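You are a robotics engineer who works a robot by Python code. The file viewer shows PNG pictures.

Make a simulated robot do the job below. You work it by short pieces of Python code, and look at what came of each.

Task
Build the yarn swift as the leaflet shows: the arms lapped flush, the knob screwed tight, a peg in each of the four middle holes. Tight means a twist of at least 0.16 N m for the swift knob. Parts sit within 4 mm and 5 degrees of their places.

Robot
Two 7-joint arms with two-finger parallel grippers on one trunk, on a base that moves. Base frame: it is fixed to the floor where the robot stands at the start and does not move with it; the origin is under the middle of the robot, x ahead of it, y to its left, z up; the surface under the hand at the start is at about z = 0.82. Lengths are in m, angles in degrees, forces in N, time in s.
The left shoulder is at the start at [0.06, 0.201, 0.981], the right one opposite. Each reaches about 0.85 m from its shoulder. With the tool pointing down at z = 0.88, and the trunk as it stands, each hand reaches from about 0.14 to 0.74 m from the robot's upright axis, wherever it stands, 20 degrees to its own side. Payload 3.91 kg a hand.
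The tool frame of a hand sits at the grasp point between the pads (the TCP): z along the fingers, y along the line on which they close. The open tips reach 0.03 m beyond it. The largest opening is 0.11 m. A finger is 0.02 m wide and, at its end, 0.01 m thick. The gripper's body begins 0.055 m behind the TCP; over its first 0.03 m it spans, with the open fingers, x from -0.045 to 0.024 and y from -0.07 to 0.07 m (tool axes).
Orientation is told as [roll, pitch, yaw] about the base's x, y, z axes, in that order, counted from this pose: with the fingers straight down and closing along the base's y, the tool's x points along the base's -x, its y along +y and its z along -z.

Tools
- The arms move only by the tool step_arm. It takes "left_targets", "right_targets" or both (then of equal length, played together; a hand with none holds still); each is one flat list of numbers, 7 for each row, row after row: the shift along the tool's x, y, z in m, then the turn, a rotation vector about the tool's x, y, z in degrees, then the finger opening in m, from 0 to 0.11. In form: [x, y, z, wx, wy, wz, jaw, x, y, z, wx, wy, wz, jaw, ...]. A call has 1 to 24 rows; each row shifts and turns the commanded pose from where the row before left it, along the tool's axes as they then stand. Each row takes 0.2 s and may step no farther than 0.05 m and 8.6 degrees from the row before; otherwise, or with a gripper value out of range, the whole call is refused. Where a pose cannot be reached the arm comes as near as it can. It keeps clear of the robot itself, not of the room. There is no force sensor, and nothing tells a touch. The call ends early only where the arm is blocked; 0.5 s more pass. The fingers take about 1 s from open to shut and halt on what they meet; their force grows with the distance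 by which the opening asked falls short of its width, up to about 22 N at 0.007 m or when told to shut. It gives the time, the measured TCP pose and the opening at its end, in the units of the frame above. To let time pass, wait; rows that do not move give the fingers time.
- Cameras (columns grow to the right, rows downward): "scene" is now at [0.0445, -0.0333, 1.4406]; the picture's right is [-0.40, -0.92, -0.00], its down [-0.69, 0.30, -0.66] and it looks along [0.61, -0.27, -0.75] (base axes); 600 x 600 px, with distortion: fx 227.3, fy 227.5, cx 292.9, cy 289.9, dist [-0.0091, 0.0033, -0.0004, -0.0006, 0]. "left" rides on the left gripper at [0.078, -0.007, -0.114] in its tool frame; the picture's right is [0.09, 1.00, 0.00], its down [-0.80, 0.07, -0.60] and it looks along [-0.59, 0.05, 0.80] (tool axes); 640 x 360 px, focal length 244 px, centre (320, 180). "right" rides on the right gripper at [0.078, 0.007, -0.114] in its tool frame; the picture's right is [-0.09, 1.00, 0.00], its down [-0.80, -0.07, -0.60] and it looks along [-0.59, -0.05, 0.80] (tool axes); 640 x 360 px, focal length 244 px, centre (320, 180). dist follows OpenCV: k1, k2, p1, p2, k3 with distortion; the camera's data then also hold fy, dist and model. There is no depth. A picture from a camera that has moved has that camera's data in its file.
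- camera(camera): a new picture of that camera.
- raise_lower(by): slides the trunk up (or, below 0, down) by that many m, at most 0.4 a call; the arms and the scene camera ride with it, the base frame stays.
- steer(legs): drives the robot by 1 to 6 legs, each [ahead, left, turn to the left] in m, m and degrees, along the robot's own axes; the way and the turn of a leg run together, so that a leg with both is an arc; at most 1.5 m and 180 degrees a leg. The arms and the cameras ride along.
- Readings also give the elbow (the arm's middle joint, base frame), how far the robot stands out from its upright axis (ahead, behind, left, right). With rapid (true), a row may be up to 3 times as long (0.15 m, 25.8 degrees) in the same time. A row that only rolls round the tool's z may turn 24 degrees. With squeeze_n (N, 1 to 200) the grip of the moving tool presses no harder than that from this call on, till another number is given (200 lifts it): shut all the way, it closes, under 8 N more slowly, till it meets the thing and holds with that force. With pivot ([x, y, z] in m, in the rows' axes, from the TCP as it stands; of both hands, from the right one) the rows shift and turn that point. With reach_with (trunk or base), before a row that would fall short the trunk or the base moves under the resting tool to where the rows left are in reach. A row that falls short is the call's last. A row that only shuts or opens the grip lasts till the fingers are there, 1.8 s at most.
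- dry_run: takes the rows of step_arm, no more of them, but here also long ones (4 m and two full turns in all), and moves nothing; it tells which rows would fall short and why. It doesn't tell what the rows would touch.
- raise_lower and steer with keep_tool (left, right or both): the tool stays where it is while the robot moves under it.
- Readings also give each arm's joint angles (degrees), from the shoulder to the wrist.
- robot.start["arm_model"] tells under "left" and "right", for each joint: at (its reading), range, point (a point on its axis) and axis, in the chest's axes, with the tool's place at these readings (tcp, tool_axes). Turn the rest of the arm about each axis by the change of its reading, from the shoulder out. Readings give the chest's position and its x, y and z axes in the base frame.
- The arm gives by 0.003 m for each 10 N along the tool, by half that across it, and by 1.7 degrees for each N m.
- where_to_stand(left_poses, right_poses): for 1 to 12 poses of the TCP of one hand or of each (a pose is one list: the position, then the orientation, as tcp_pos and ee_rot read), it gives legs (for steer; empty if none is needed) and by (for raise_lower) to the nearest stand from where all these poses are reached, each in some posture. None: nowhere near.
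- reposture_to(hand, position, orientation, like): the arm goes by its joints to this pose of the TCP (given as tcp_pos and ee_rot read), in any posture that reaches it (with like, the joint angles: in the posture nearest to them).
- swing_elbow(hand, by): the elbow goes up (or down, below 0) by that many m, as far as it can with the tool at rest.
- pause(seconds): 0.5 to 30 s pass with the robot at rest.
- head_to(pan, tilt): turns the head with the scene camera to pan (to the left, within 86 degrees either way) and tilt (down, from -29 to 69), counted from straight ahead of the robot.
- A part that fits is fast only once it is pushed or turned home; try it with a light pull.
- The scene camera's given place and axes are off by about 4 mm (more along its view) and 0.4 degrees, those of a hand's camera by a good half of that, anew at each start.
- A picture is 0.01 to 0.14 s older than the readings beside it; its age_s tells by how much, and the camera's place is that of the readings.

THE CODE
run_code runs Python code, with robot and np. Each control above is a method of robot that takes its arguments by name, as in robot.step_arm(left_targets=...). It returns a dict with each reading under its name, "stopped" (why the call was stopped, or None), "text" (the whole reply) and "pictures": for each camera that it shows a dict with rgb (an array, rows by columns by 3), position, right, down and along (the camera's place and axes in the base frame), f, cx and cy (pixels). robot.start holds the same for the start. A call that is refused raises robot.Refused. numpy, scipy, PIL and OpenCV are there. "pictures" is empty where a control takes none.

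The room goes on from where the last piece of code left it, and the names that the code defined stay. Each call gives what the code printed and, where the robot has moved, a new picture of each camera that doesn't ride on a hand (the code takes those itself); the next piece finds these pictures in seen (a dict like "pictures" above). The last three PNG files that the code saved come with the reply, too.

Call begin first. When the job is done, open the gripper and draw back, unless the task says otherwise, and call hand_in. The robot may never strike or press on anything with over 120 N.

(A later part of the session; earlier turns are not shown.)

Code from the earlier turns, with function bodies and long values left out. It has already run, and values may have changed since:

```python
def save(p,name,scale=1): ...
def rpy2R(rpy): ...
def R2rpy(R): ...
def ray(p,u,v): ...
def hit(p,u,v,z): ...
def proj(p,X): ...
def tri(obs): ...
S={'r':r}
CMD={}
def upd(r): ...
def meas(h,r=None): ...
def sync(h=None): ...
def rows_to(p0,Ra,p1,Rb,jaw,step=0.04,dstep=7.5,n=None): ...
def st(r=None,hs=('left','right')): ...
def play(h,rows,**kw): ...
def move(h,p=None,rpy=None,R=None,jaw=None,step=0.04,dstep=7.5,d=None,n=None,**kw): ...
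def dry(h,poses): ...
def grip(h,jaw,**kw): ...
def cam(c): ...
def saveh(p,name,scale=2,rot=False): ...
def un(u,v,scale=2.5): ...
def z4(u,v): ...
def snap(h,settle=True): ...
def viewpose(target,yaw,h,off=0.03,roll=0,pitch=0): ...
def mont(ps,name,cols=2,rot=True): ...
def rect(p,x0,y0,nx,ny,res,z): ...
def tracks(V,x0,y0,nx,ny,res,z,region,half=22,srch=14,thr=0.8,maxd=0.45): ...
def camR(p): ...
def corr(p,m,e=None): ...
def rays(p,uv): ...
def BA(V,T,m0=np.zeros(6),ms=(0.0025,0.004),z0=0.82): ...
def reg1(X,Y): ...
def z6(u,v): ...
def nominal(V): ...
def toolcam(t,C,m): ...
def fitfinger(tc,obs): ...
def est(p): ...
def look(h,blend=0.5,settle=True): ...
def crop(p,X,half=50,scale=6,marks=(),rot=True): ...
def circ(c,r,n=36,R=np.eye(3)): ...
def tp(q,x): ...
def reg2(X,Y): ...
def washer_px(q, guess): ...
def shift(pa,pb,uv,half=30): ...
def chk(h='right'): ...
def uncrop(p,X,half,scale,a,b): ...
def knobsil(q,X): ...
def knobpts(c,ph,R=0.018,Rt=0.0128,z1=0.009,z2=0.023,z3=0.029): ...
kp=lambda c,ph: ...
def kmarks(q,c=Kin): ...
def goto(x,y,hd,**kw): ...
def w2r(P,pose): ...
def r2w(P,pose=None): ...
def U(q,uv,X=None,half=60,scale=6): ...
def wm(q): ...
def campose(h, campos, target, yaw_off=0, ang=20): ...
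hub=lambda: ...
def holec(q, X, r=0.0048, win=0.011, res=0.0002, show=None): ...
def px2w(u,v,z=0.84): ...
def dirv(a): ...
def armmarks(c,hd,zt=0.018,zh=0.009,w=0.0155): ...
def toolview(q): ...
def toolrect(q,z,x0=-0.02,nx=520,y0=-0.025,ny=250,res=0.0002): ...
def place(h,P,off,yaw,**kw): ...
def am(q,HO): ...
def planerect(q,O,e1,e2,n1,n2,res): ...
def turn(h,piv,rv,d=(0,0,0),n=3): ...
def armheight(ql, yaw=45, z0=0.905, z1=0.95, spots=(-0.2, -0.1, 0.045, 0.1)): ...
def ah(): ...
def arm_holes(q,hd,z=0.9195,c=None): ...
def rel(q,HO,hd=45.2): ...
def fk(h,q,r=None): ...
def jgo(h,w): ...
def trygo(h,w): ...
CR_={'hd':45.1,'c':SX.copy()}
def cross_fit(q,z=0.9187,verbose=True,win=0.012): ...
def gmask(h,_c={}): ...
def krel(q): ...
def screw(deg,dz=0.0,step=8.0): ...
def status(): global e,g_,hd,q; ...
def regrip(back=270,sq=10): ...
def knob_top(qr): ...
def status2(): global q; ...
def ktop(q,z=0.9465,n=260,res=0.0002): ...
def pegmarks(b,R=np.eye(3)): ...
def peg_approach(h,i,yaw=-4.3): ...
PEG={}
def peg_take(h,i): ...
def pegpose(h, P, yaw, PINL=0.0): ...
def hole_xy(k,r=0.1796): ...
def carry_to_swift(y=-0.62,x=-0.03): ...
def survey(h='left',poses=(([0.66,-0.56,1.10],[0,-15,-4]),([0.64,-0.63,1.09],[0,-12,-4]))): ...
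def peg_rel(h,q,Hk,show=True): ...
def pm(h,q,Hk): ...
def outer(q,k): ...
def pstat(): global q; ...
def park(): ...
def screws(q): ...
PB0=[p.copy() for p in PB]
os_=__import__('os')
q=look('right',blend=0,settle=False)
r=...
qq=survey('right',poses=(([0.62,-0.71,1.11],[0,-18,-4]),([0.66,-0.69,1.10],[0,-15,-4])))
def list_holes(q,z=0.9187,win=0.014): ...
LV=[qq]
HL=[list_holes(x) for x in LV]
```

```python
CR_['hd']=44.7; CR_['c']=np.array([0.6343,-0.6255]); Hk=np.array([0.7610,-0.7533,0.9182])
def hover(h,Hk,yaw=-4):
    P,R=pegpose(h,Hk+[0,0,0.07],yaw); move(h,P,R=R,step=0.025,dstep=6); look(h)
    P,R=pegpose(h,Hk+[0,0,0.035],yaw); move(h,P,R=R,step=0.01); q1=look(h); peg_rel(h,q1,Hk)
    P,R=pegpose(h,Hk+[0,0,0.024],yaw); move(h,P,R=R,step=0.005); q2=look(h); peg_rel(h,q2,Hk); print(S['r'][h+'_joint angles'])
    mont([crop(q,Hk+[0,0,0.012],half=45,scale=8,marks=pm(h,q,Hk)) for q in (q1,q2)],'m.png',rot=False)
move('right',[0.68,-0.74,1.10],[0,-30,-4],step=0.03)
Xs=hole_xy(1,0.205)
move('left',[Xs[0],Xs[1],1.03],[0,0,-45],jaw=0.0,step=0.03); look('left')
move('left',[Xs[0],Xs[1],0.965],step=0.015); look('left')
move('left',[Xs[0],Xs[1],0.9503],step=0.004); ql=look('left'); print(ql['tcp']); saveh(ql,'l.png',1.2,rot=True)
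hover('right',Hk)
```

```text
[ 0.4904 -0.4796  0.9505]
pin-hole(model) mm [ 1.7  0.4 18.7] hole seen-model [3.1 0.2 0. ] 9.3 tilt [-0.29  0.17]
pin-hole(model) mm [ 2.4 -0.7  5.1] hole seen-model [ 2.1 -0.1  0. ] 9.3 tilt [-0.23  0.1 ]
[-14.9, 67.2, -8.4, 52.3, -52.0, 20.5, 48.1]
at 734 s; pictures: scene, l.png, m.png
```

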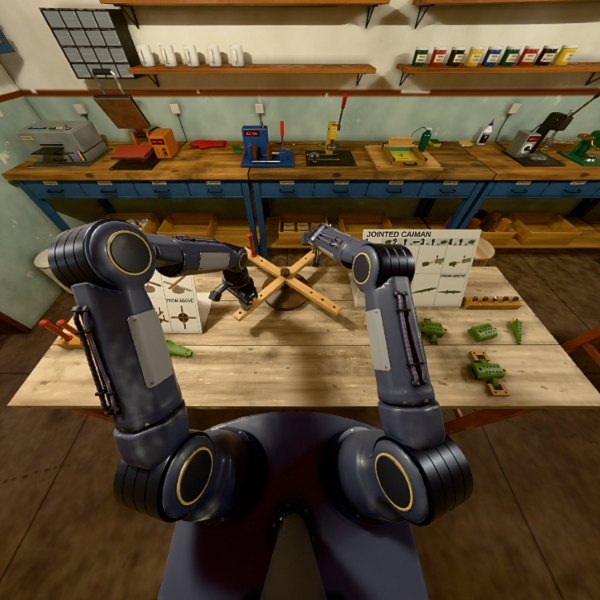

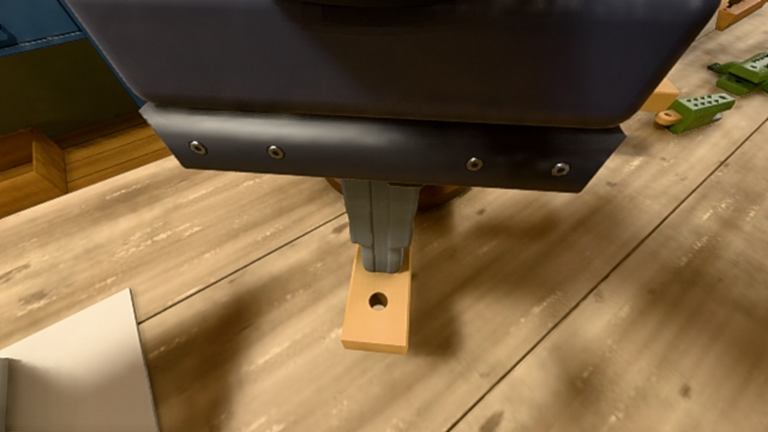

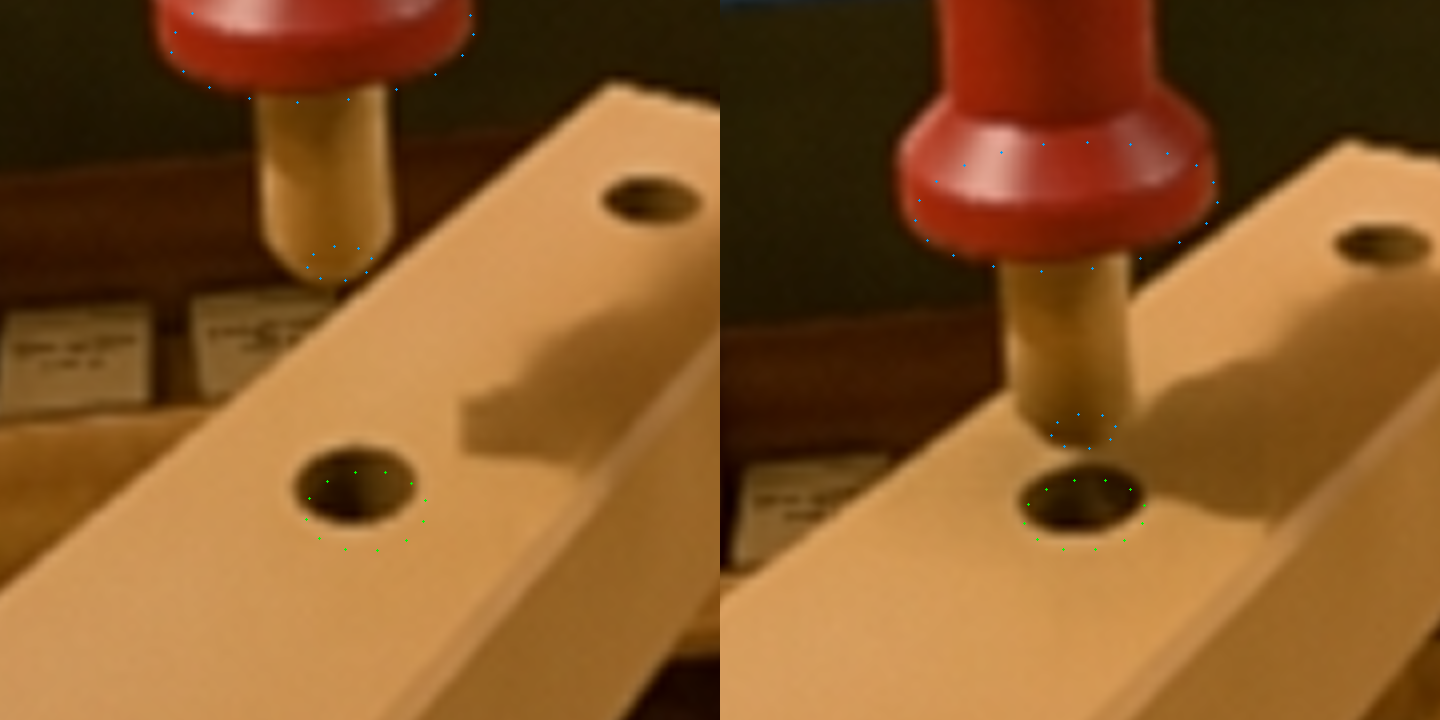

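```python
Q=[]
def pstat(h):
    global q
    q=look(h,blend=0); Q.append(q); T_,_=peg_rel(h,q,Hk,False); o='left' if h=='right' else 'right'
    lag=q['tcp'][2]-CMD[h][0][2]
    print(((T_-Hk)*1000).round(1),'cmd-meas',((CMD[h][0]-q['tcp'])*1000).round(1),'stop z',S['r'][o+'_tcp_pos'][2]); return T_-Hk,lag
def showQ(h,cols=3): mont([crop(x,Hk,half=40,scale=6,marks=pm(h,x,Hk)[:1]) for x in Q],'m.png',cols=cols,rot=False)
move('right',d=[-0.001,0.0003,-0.0025],n=2); pstat('right')
move('right',d=[0,0,-0.002],n=2); pstat('right')
move('right',d=[0,0,-0.002],n=2); pstat('right')
showQ('right')
```

```text
[0.5 0.5 3.7] cmd-meas [-0.2 -0.7 -0.7] stop z 0.9507
[-0.3  1.1  1.5] cmd-meas [ 0.7 -1.3 -0.4] stop z 0.9507
[-1.1 -0.6 -0.1] cmd-meas [ 1.6  0.4 -0.8] stop z 0.9507
at 738 s; pictures: scene, m.png
```

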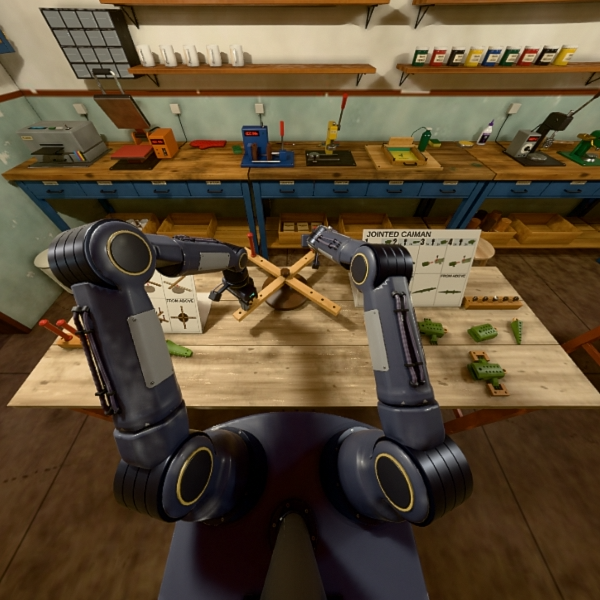

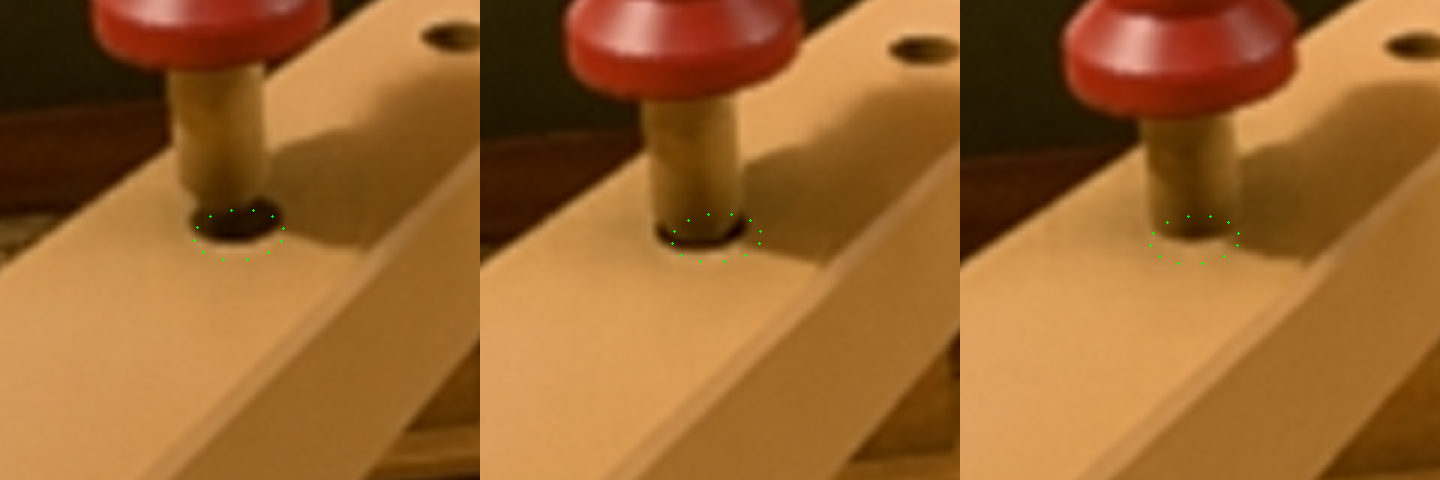

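```python
Q=[]
for dz in [0.002,0.003,0.003,0.003,0.003,0.002,0.002,0.002,0.0015]:
    move('right',d=[0,0,-dz],n=3); d_,lag=pstat('right')
    if lag>0.0028: break
showQ('right')
```

```text
[-0.7 -0.5 -2.5] cmd-meas [ 1.   0.3 -0.4] stop z 0.9507
[-0.2 -0.9 -6.4] cmd-meas [0.5 0.7 0.5] stop z 0.9507
[-0.7 -0.2 -7.9] cmd-meas [ 1.1 -0.1 -1. ] stop z 0.9508
[ -0.   -0.3 -10.6] cmd-meas [ 0.5 -0.1 -1.3] stop z 0.9507
[ -0.7   0.2 -15.1] cmd-meas [ 1.1 -0.6  0.2] stop z 0.9508
[ -1.2   0.8 -16.6] cmd-meas [ 1.7 -1.2 -0.3] stop z 0.9512
[ -1.2   0.  -17.2] cmd-meas [ 1.8 -0.4 -1.7] stop z 0.9517
[ -1.2   0.1 -17.5] cmd-meas [ 1.5  0.1 -3.4] stop z 0.9508
at 749 s; pictures: scene, m.png
```

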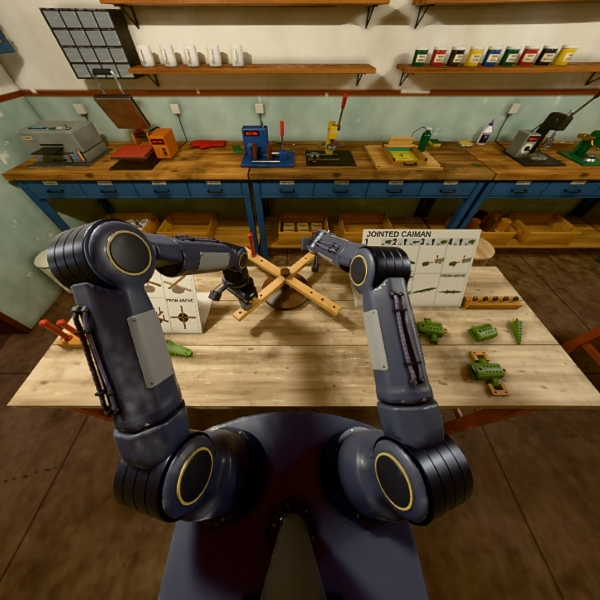

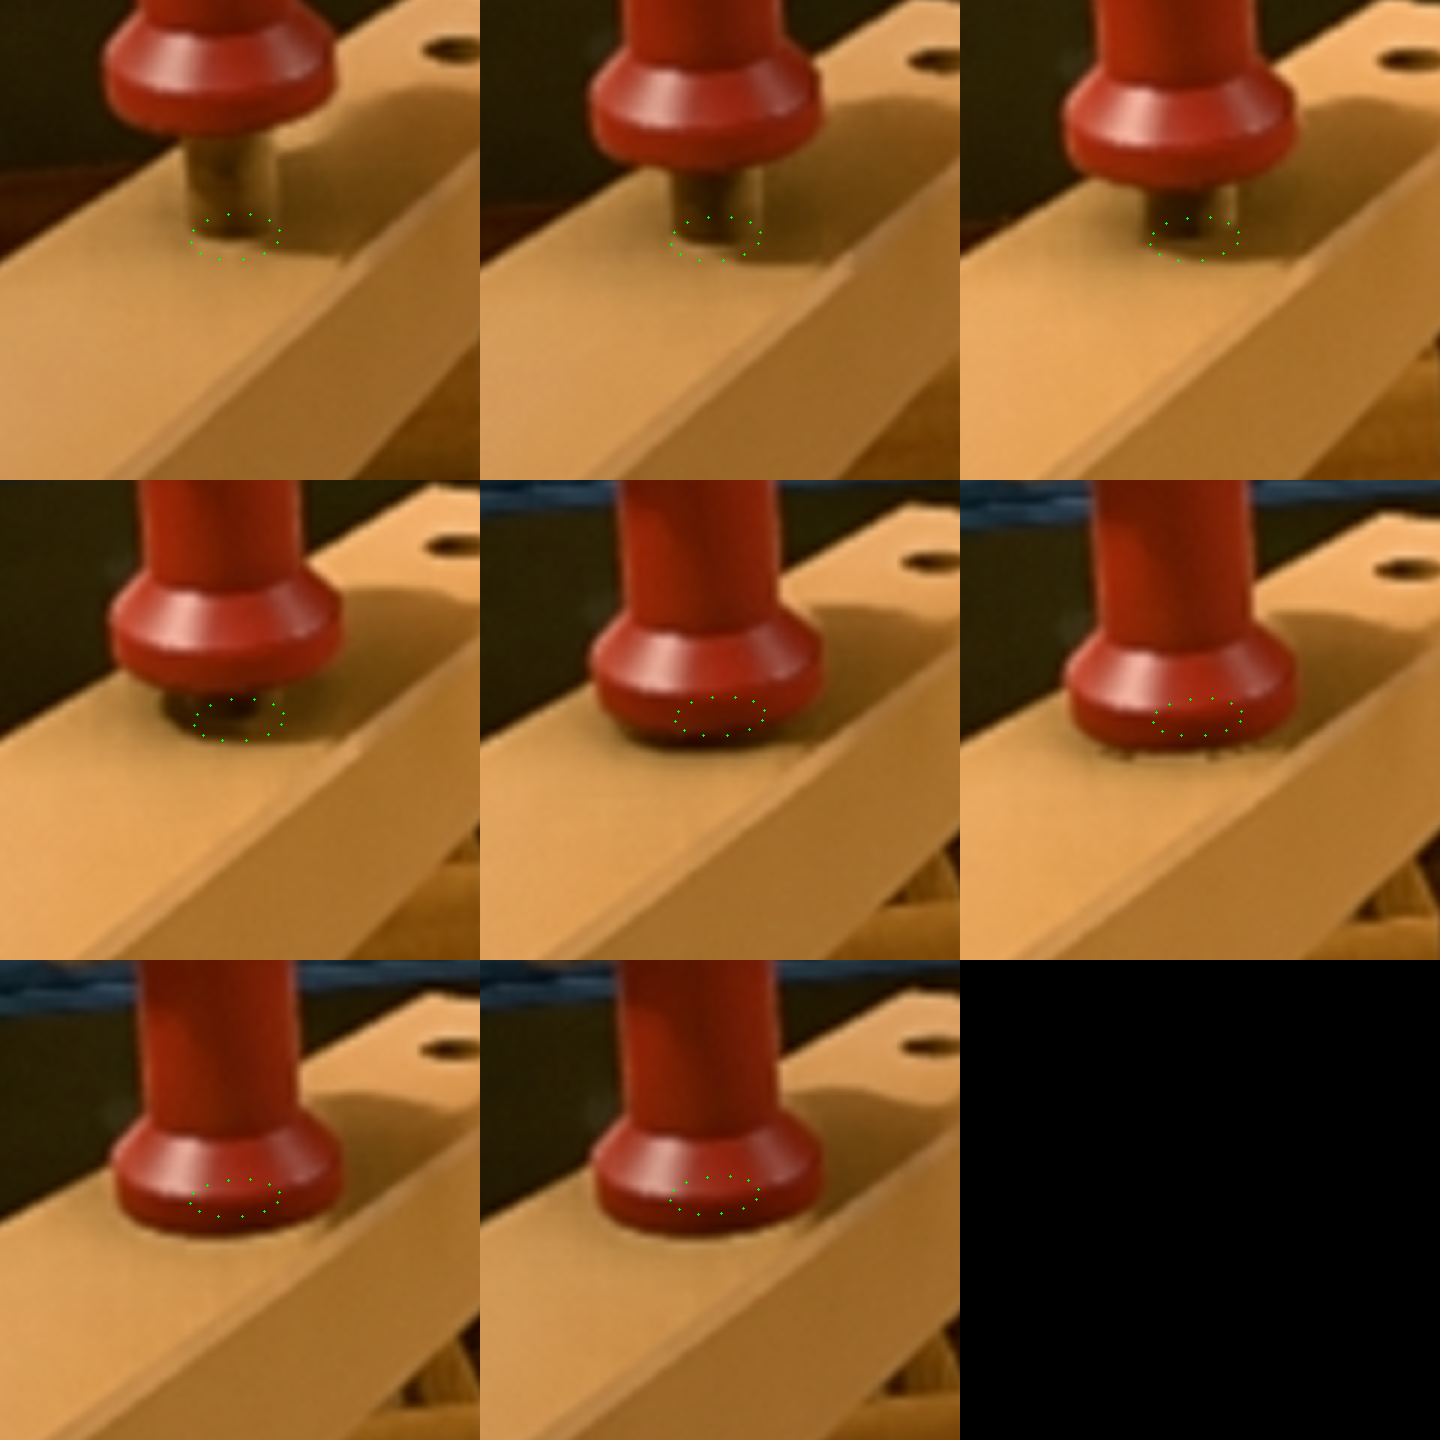

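```python
def release(h,yaw=-4):
    move(h,d=[0,0,0.003],n=2); grip(h,0.02); grip(h,0.045)
    move(h,d=-0.03*dirv(yaw)+[0,0,0.005],step=0.01); move(h,d=-0.04*dirv(yaw)+[0,0,0.03],step=0.02)
release('right')
move('left',d=[0,0,0.01],step=0.003); move('left',d=[0,0,0.08],step=0.03)
q=look('right'); saveh(q,'r.png',2,rot=True)
move('right',d=[-0.05,0,0.07],step=0.025); move('left',d=[-0.02,0.01,0.04]); park()
r=goto(-0.16,-0.60,-4.2)
if not r['stopped']: r=goto(-0.14,-0.13,-4.2)
move('left',[0.45,0.09,1.05],[0,-8,-4],jaw=0.07); pv=look('left')
print('rack screws now',screws(pv))
for i in (2,3): print('empty hole',i,(holec(pv,PB0[i],r=0.0048,win=0.011)[0]-PB0[i])*1000)
```

```text
[-20.2, 10.9, -10.7, 112.5, -33.8, 38.9, 29.6] [-16.5, 10.6, -6.8, 112.4, -33.5, 39.3, 27.9]
None [-0.1559, -0.6007, -4.6] 0.0 0.0452
None [-0.1479, -0.1344, -4.1] 0.0 0.0452
rack screws now [array([0.6, 1.1]), array([0.4, 1.4])]
empty hole 2 [1.4387 1.2699 0.    ]
empty hole 3 [1.3864 1.5045 0.    ]
at 768 s; pictures: scene, r.png
```

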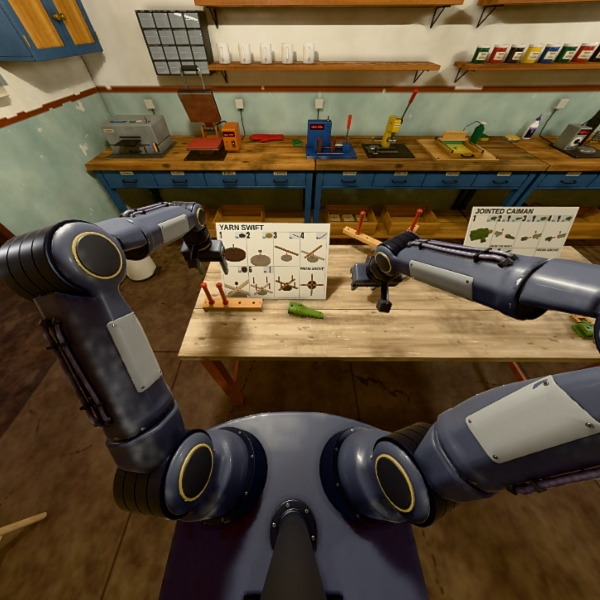

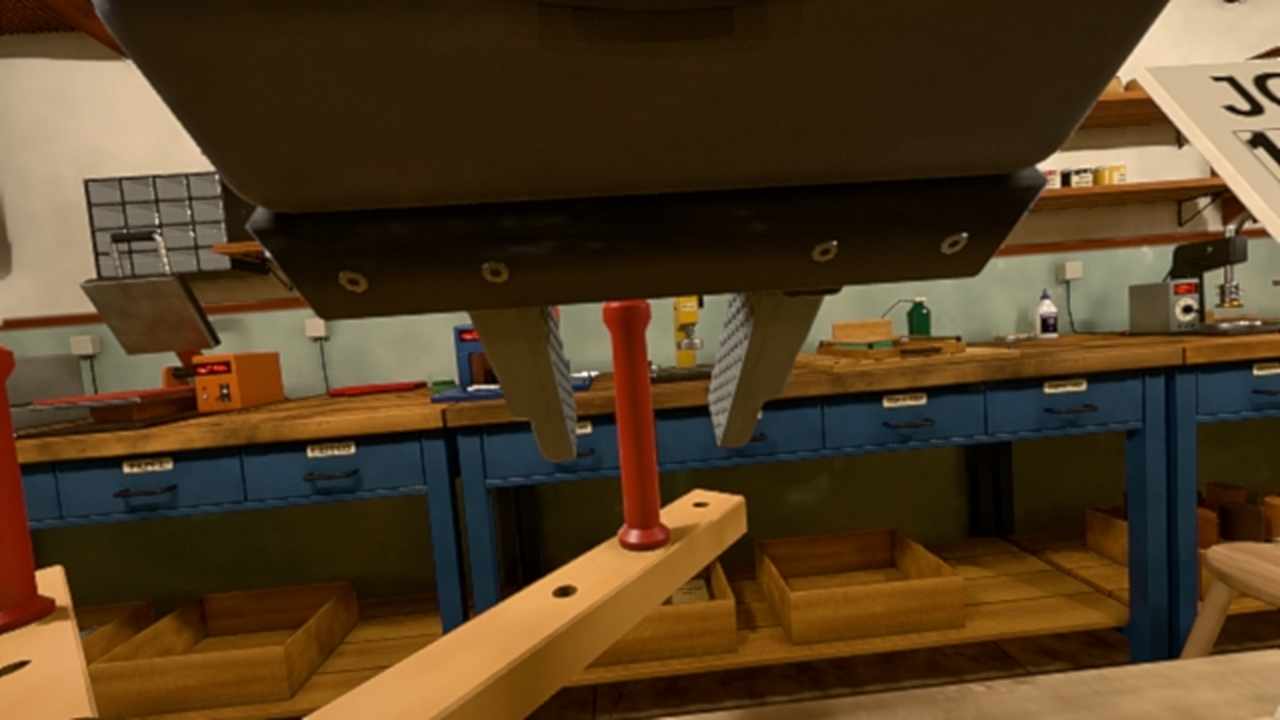

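```python
PB=[p+np.array([0.0012,0.0012,0]) for p in PB0]
move('left',[0.38,0.09,1.04],[0,-25,-4])
peg_approach('left',1)
q=look('left',blend=0,settle=False); print('peg in tool',q['R'].T@(PB[1]-q['tcp']))
```

```text
[0.0001 0.0002 0.0004] [-18.9, 55.9, -43.2, 110.5, -26.6, -35.7, 28.6]
peg in tool [ 0.0324 -0.0003  0.0372]
at 775 s; pictures: scene, m.png
```

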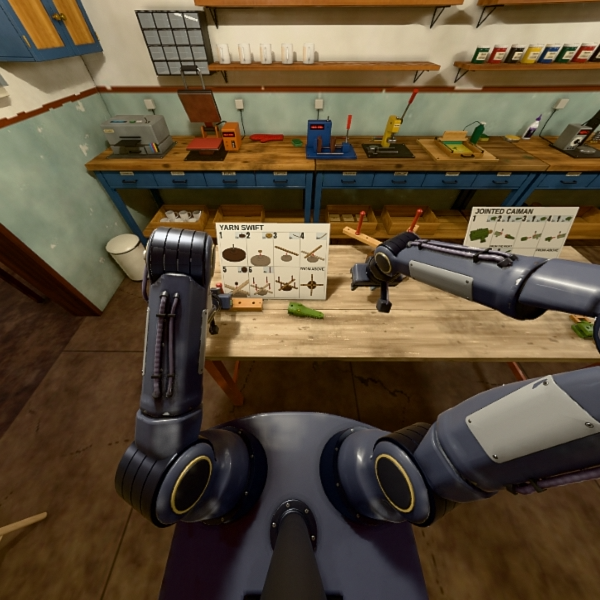

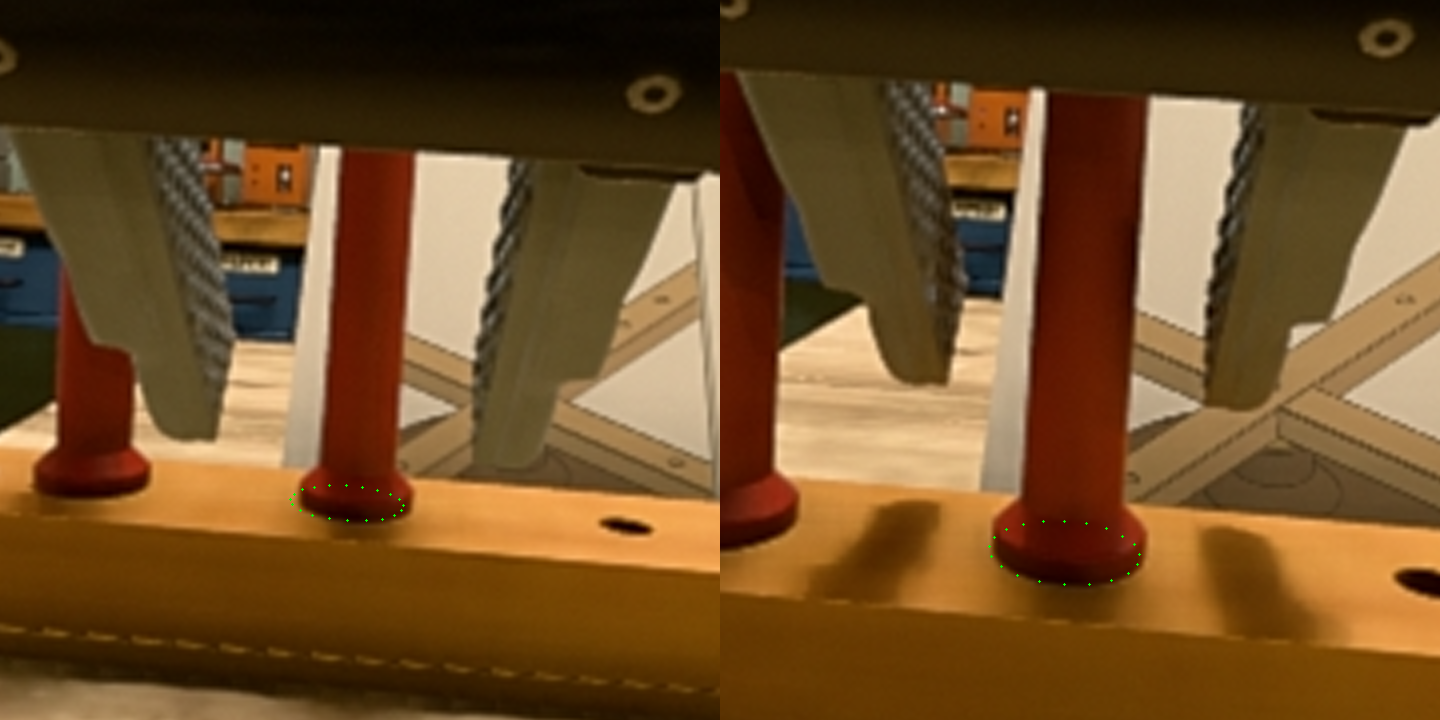

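```python
move('left',d=[0,-0.0006,0],n=1); PB[1]=PB[1]+[0,-0.0006,0]
peg_take('left',1); os_.rename('m.png','l.png')
move('left',d=[-0.04,0,0.04],step=0.02); move('left',[0.38,0.05,1.06],step=0.025); chk('left')
r=goto(-0.17,-0.60,-4.2)
if not r['stopped']: r=goto(-0.06,-0.61,-4.2)
chk('left'); LV=[]
for p,o in (([0.50,-0.55,1.10],[0,-12,-4]),([0.50,-0.43,1.09],[0,-12,-4]),([0.46,-0.58,1.06],[0,-28,-4])):
    move('left',p,o,step=0.03,dstep=6); LV.append(look('left'))
HL=[list_holes(x) for x in LV]
for key in sorted(set().union(*HL)):
    o=[(x,*proj(x,h[key])) for x,h in zip(LV,HL) if key in h]
    if len(o)>1: print(key,tri(o))
mont([np.ascontiguousarray(rect(x,0.42,-0.84,540,540,0.0008,0.9187)[0].transpose(1,0,2)[::-1,::-1]) for x in LV],'m.png',cols=3,rot=False)
```

```text
0.0152 [0.0332 0.0009 0.0368] [-0.7641 -0.0062 -0.6451]
cmd-meas [ 0.0006 -0.0001 -0.0009]
0.0152 cmd-meas [ 0.0002 -0.0003 -0.0002]
left open 0.0152 [0.3808, 0.0495, 1.0583]
None [-0.1676, -0.6045, -4.3] 0.0152 0.0452
None [-0.0674, -0.6112, -4.5] 0.0152 0.0452
left open 0.0152 [0.4671, -0.4337, 1.0589]
(1, 0.1297) [-2.1 -1.8] 9.1; (1, 0.1796) [-0.5  0.3] 8.8; (1, 0.2295) [-0.8  0.3] 8.9; (2, 0.1297) [ 0.6 -0.2] 9.1; (2, 0.1796) [ 0.7 -0.2] 9.4; 
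(1, 0.1297) [0.  1.5] 8.9; (1, 0.1796) [-0.1  1.4] 9.1; (1, 0.2295) [-0.4  1.3] 9.1; (2, 0.1297) [0.8 2. ] 9.2; 
(0, 0.1297) [  9.  -15.5] 10.3; (0, 0.2295) [2.2 2.5] 8.6; (1, 0.1297) [0.5 1. ] 8.3; (1, 0.1796) [0.3 1.3] 8.9; (1, 0.2295) [0.  1.4] 9.0; (2, 0.1297) [1.2 0.4] 8.9; (2, 0.1796) [1.1 0.1] 9.1; (2, 0.2295) [1.1 0.1] 9.3; 
(1, 0.1297) (array([ 0.5429, -0.5332,  0.9179]), [array([1.5, 1.3]), array([-1. , -0.5]), array([-0.7, -1. ])])
(1, 0.1796) (array([ 0.5079, -0.4969,  0.9185]), [array([0.5, 0.4]), array([-0.4, -0. ]), array([-0.2, -0.4])])
(1, 0.2295) (array([ 0.4724, -0.4614,  0.9188]), [array([0.6, 0.4]), array([-0.4, -0.1]), array([-0.2, -0.5])])
(2, 0.1297) (array([ 0.5439, -0.7171,  0.9173]), [array([0.7, 0.4]), array([-0.7,  0.1]), array([-0.2, -0.5])])
(2, 0.1796) (array([ 0.507 , -0.7511,  0.9197]), [array([0.2, 0. ]), array([-0.2,  0. ])])
at 796 s; pictures: scene, l.png, m.png
```

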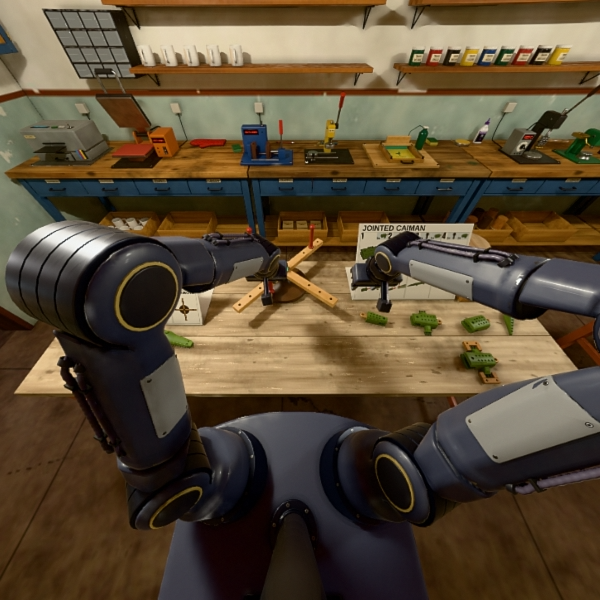

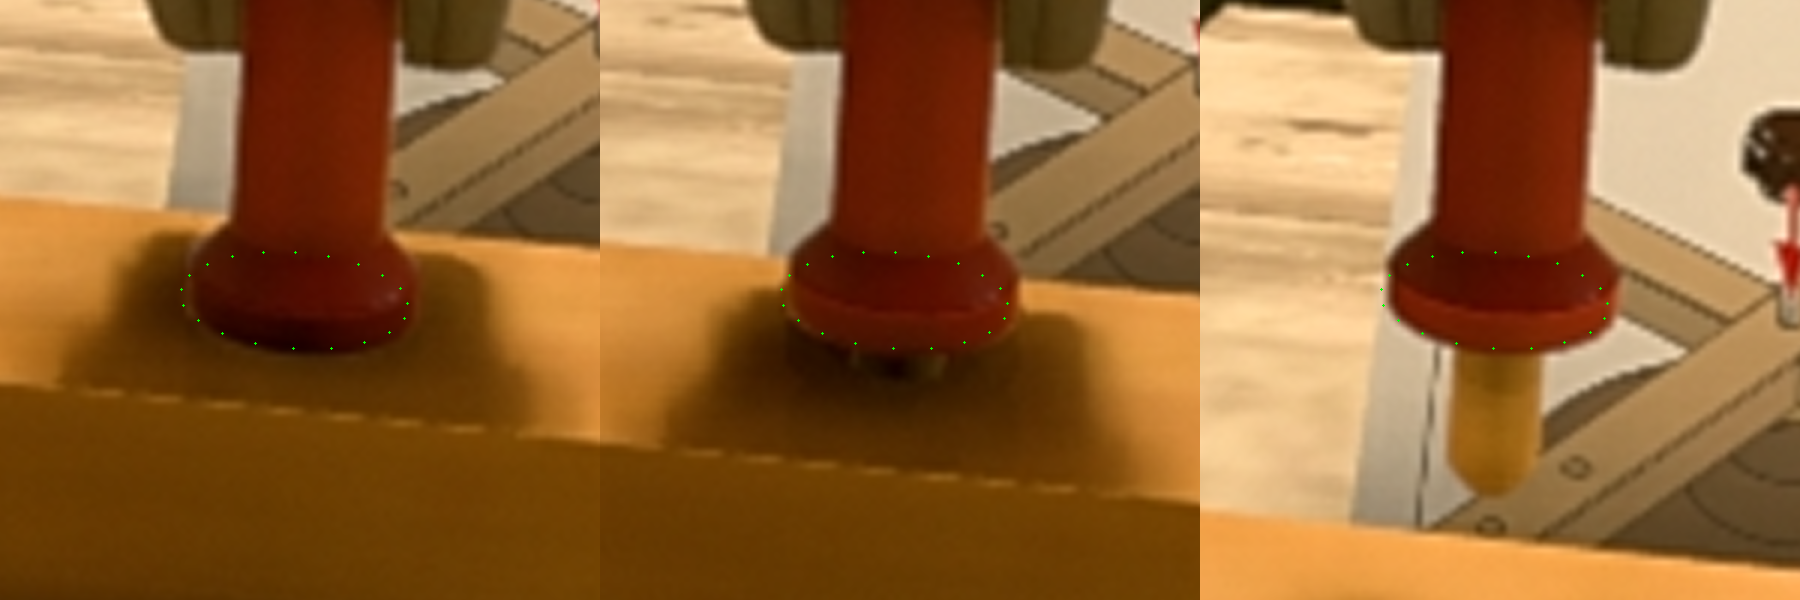

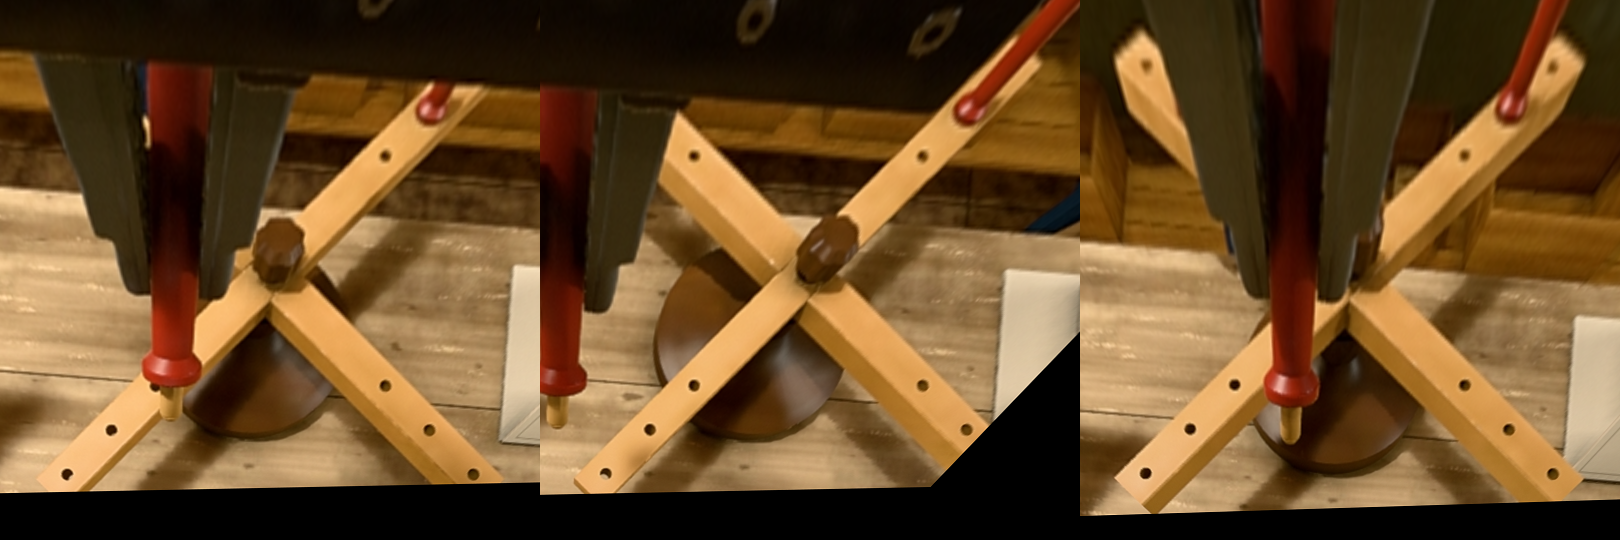

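```python
PEG['left']['b'][1]=0.0; PEG['left']['ax'][1]=0.0
Hk=np.array([0.5079,-0.4969,0.9186])
def set_stop(h,k,rr=0.09,yaw=-4,pitch=-25,dz=0.0005):
    Xs=hole_xy(k,rr); R=rpy2R([0,pitch,yaw]); off=R@np.array([0.009,0,0.0303])
    Pt=Xs-off+[0,0,dz]
    rr_=dry(h,[(Pt+[-0.04,0,0.14],R),(Pt,R)])
    assert 'every row' in rr_['text']
    move(h,Pt+[-0.04,0,0.14],R=R,jaw=0.0,step=0.03); look(h)
    move(h,Pt+[0,0,0.02],R=R,step=0.02); look(h)
    move(h,Pt+[0,0,0.005],R=R,step=0.005); look(h)
    move(h,Pt,R=R,step=0.002); qq=look(h); print(qq['tcp']-Pt,S['r'][h+'_joint angles']); return qq
move('left',[0.47,-0.49,1.06],[0,-40,-4],step=0.03,dstep=6)
qs=set_stop('right',3); saveh(qs,'r.png',1.5,rot=True)
hover('left',Hk)
```

```text
every row is in reach
[-0.0005  0.0001  0.0005] [-17.0, 81.8, -2.1, 22.8, -26.9, 58.1, 22.9]
pin-hole(model) mm [ 0.3 -0.8 17.2] hole seen-model [ 3.5 -0.2  0. ] 9.4 tilt [-0.11  0.11]
pin-hole(model) mm [-1.6 -0.6  6. ] hole seen-model [1.6 0.2 0. ] 9.1 tilt [-0.07  0.11]
[-51.4, 50.5, -55.7, 117.8, -21.3, -20.3, 39.9]
at 811 s; pictures: scene, r.png, m.png
```

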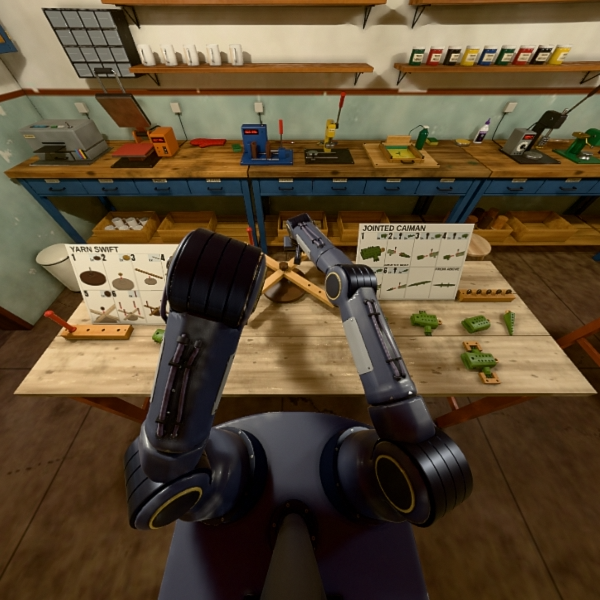

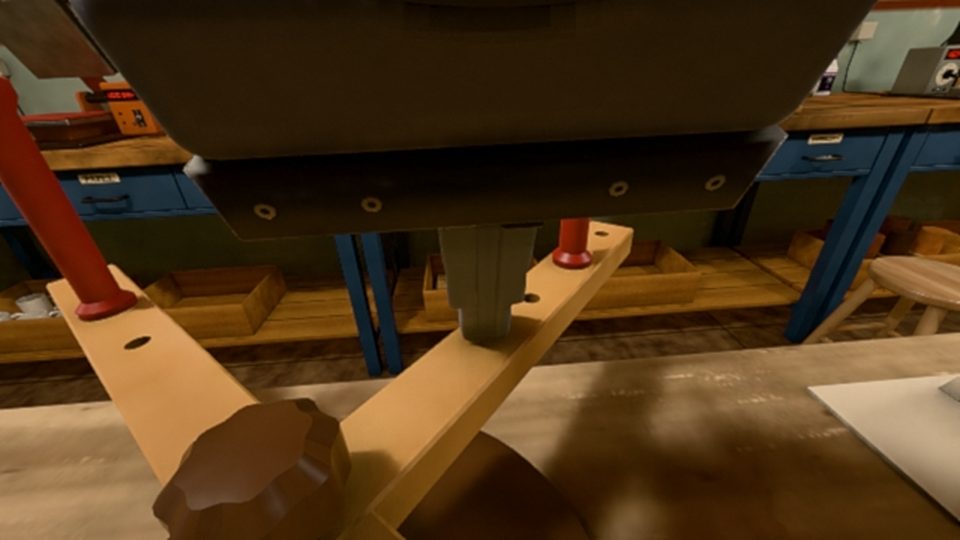

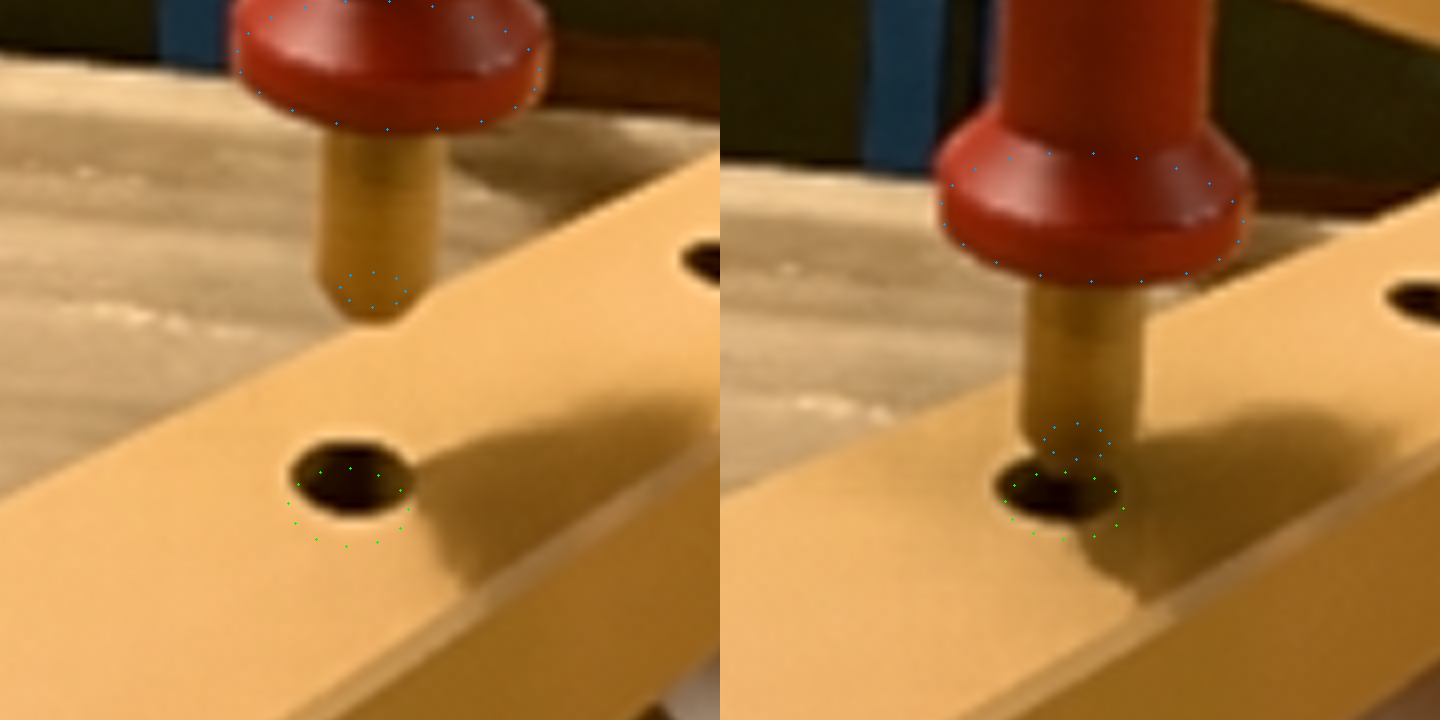

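```python
Q=[]
move('left',d=[0.001,0.0011,-0.001],n=2); pstat('left')
move('left',d=[0,0,-0.002],n=2); pstat('left')
move('left',d=[0,0,-0.002],n=2); pstat('left')
move('left',d=[0,0,-0.002],n=2); pstat('left')
showQ('left',4)
```

```text
[0.4 1.5 3.5] cmd-meas [-0.2 -0.8  1.5] stop z 0.9513
[-0.5  1.7  1.5] cmd-meas [ 0.8 -0.9  1.6] stop z 0.9514
[-0.4  2.2  1. ] cmd-meas [ 0.6 -1.5  0.1] stop z 0.9514
[ 0.5  1.3 -1.2] cmd-meas [-0.2 -0.6  0.2] stop z 0.9514
at 816 s; pictures: scene, m.png
```

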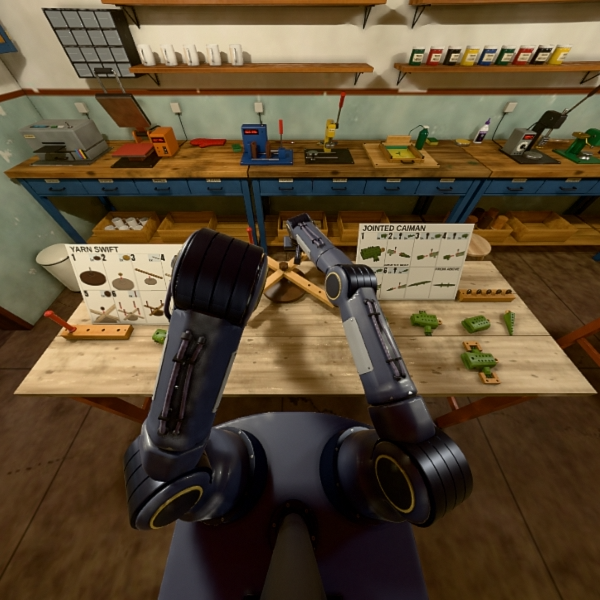

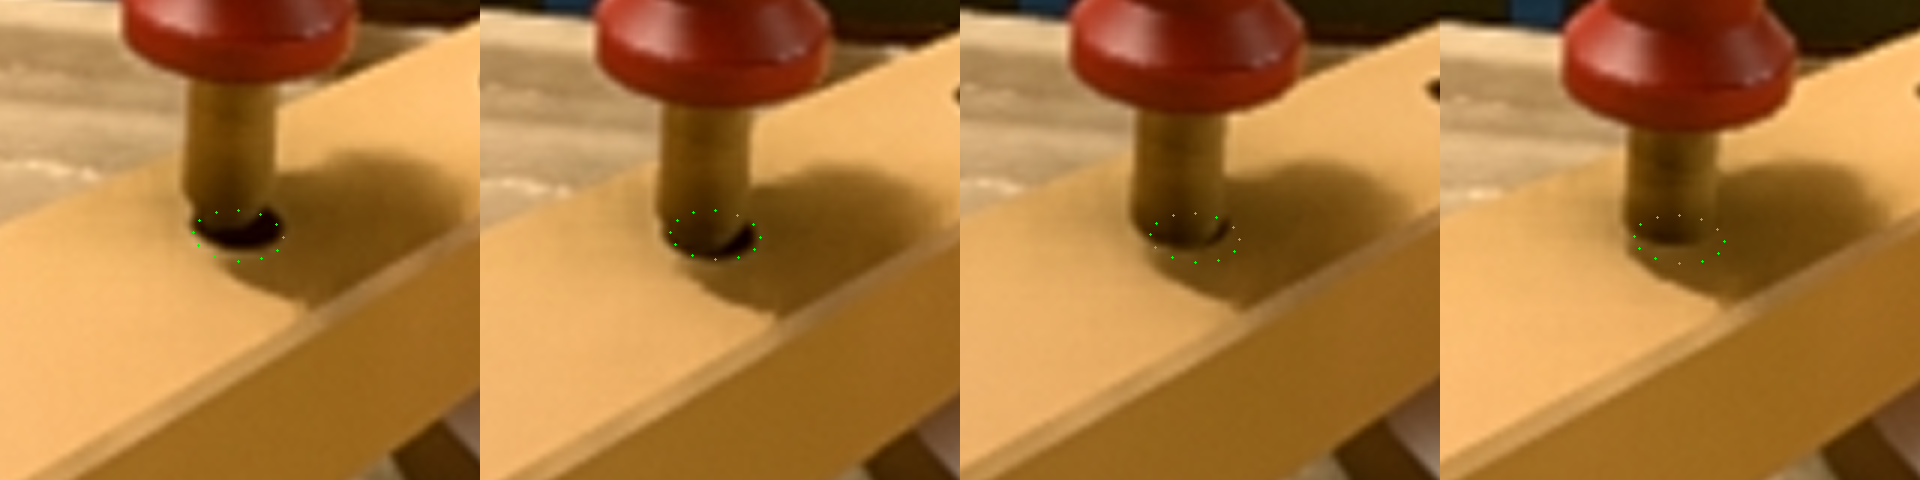

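```python
Q=[]
for dz in [0.002,0.003,0.003,0.003,0.003,0.002,0.002,0.0015,0.0015]:
    move('left',d=[0,0,-dz],n=3); d_,lag=pstat('left')
    if lag>0.0022: break
showQ('left')
```

```text
[ 0.1  2.7 -3.6] cmd-meas [ 0.2 -2.   0.6] stop z 0.9515
[ 0.5  0.4 -6.5] cmd-meas [-0.3  0.3  0.6] stop z 0.9512
[ 0.3  0.8 -9.6] cmd-meas [-0.1 -0.1  0.6] stop z 0.9513
[ -0.2   1.6 -12.7] cmd-meas [ 0.5 -1.1  0.7] stop z 0.9516
[  0.1   0.5 -14.8] cmd-meas [ 0.4  0.2 -0.1] stop z 0.9517
[ -1.    0.6 -16.4] cmd-meas [ 1.4  0.  -0.5] stop z 0.9517
[ -1.2   0.2 -18.2] cmd-meas [ 1.7  0.2 -0.7] stop z 0.9531
[ -1.2  -0.1 -18.8] cmd-meas [ 1.7  0.7 -1.6] stop z 0.9543
[ -1.1   0.5 -19.8] cmd-meas [ 1.6  0.1 -2.1] stop z 0.9548
at 828 s; pictures: scene, m.png
```

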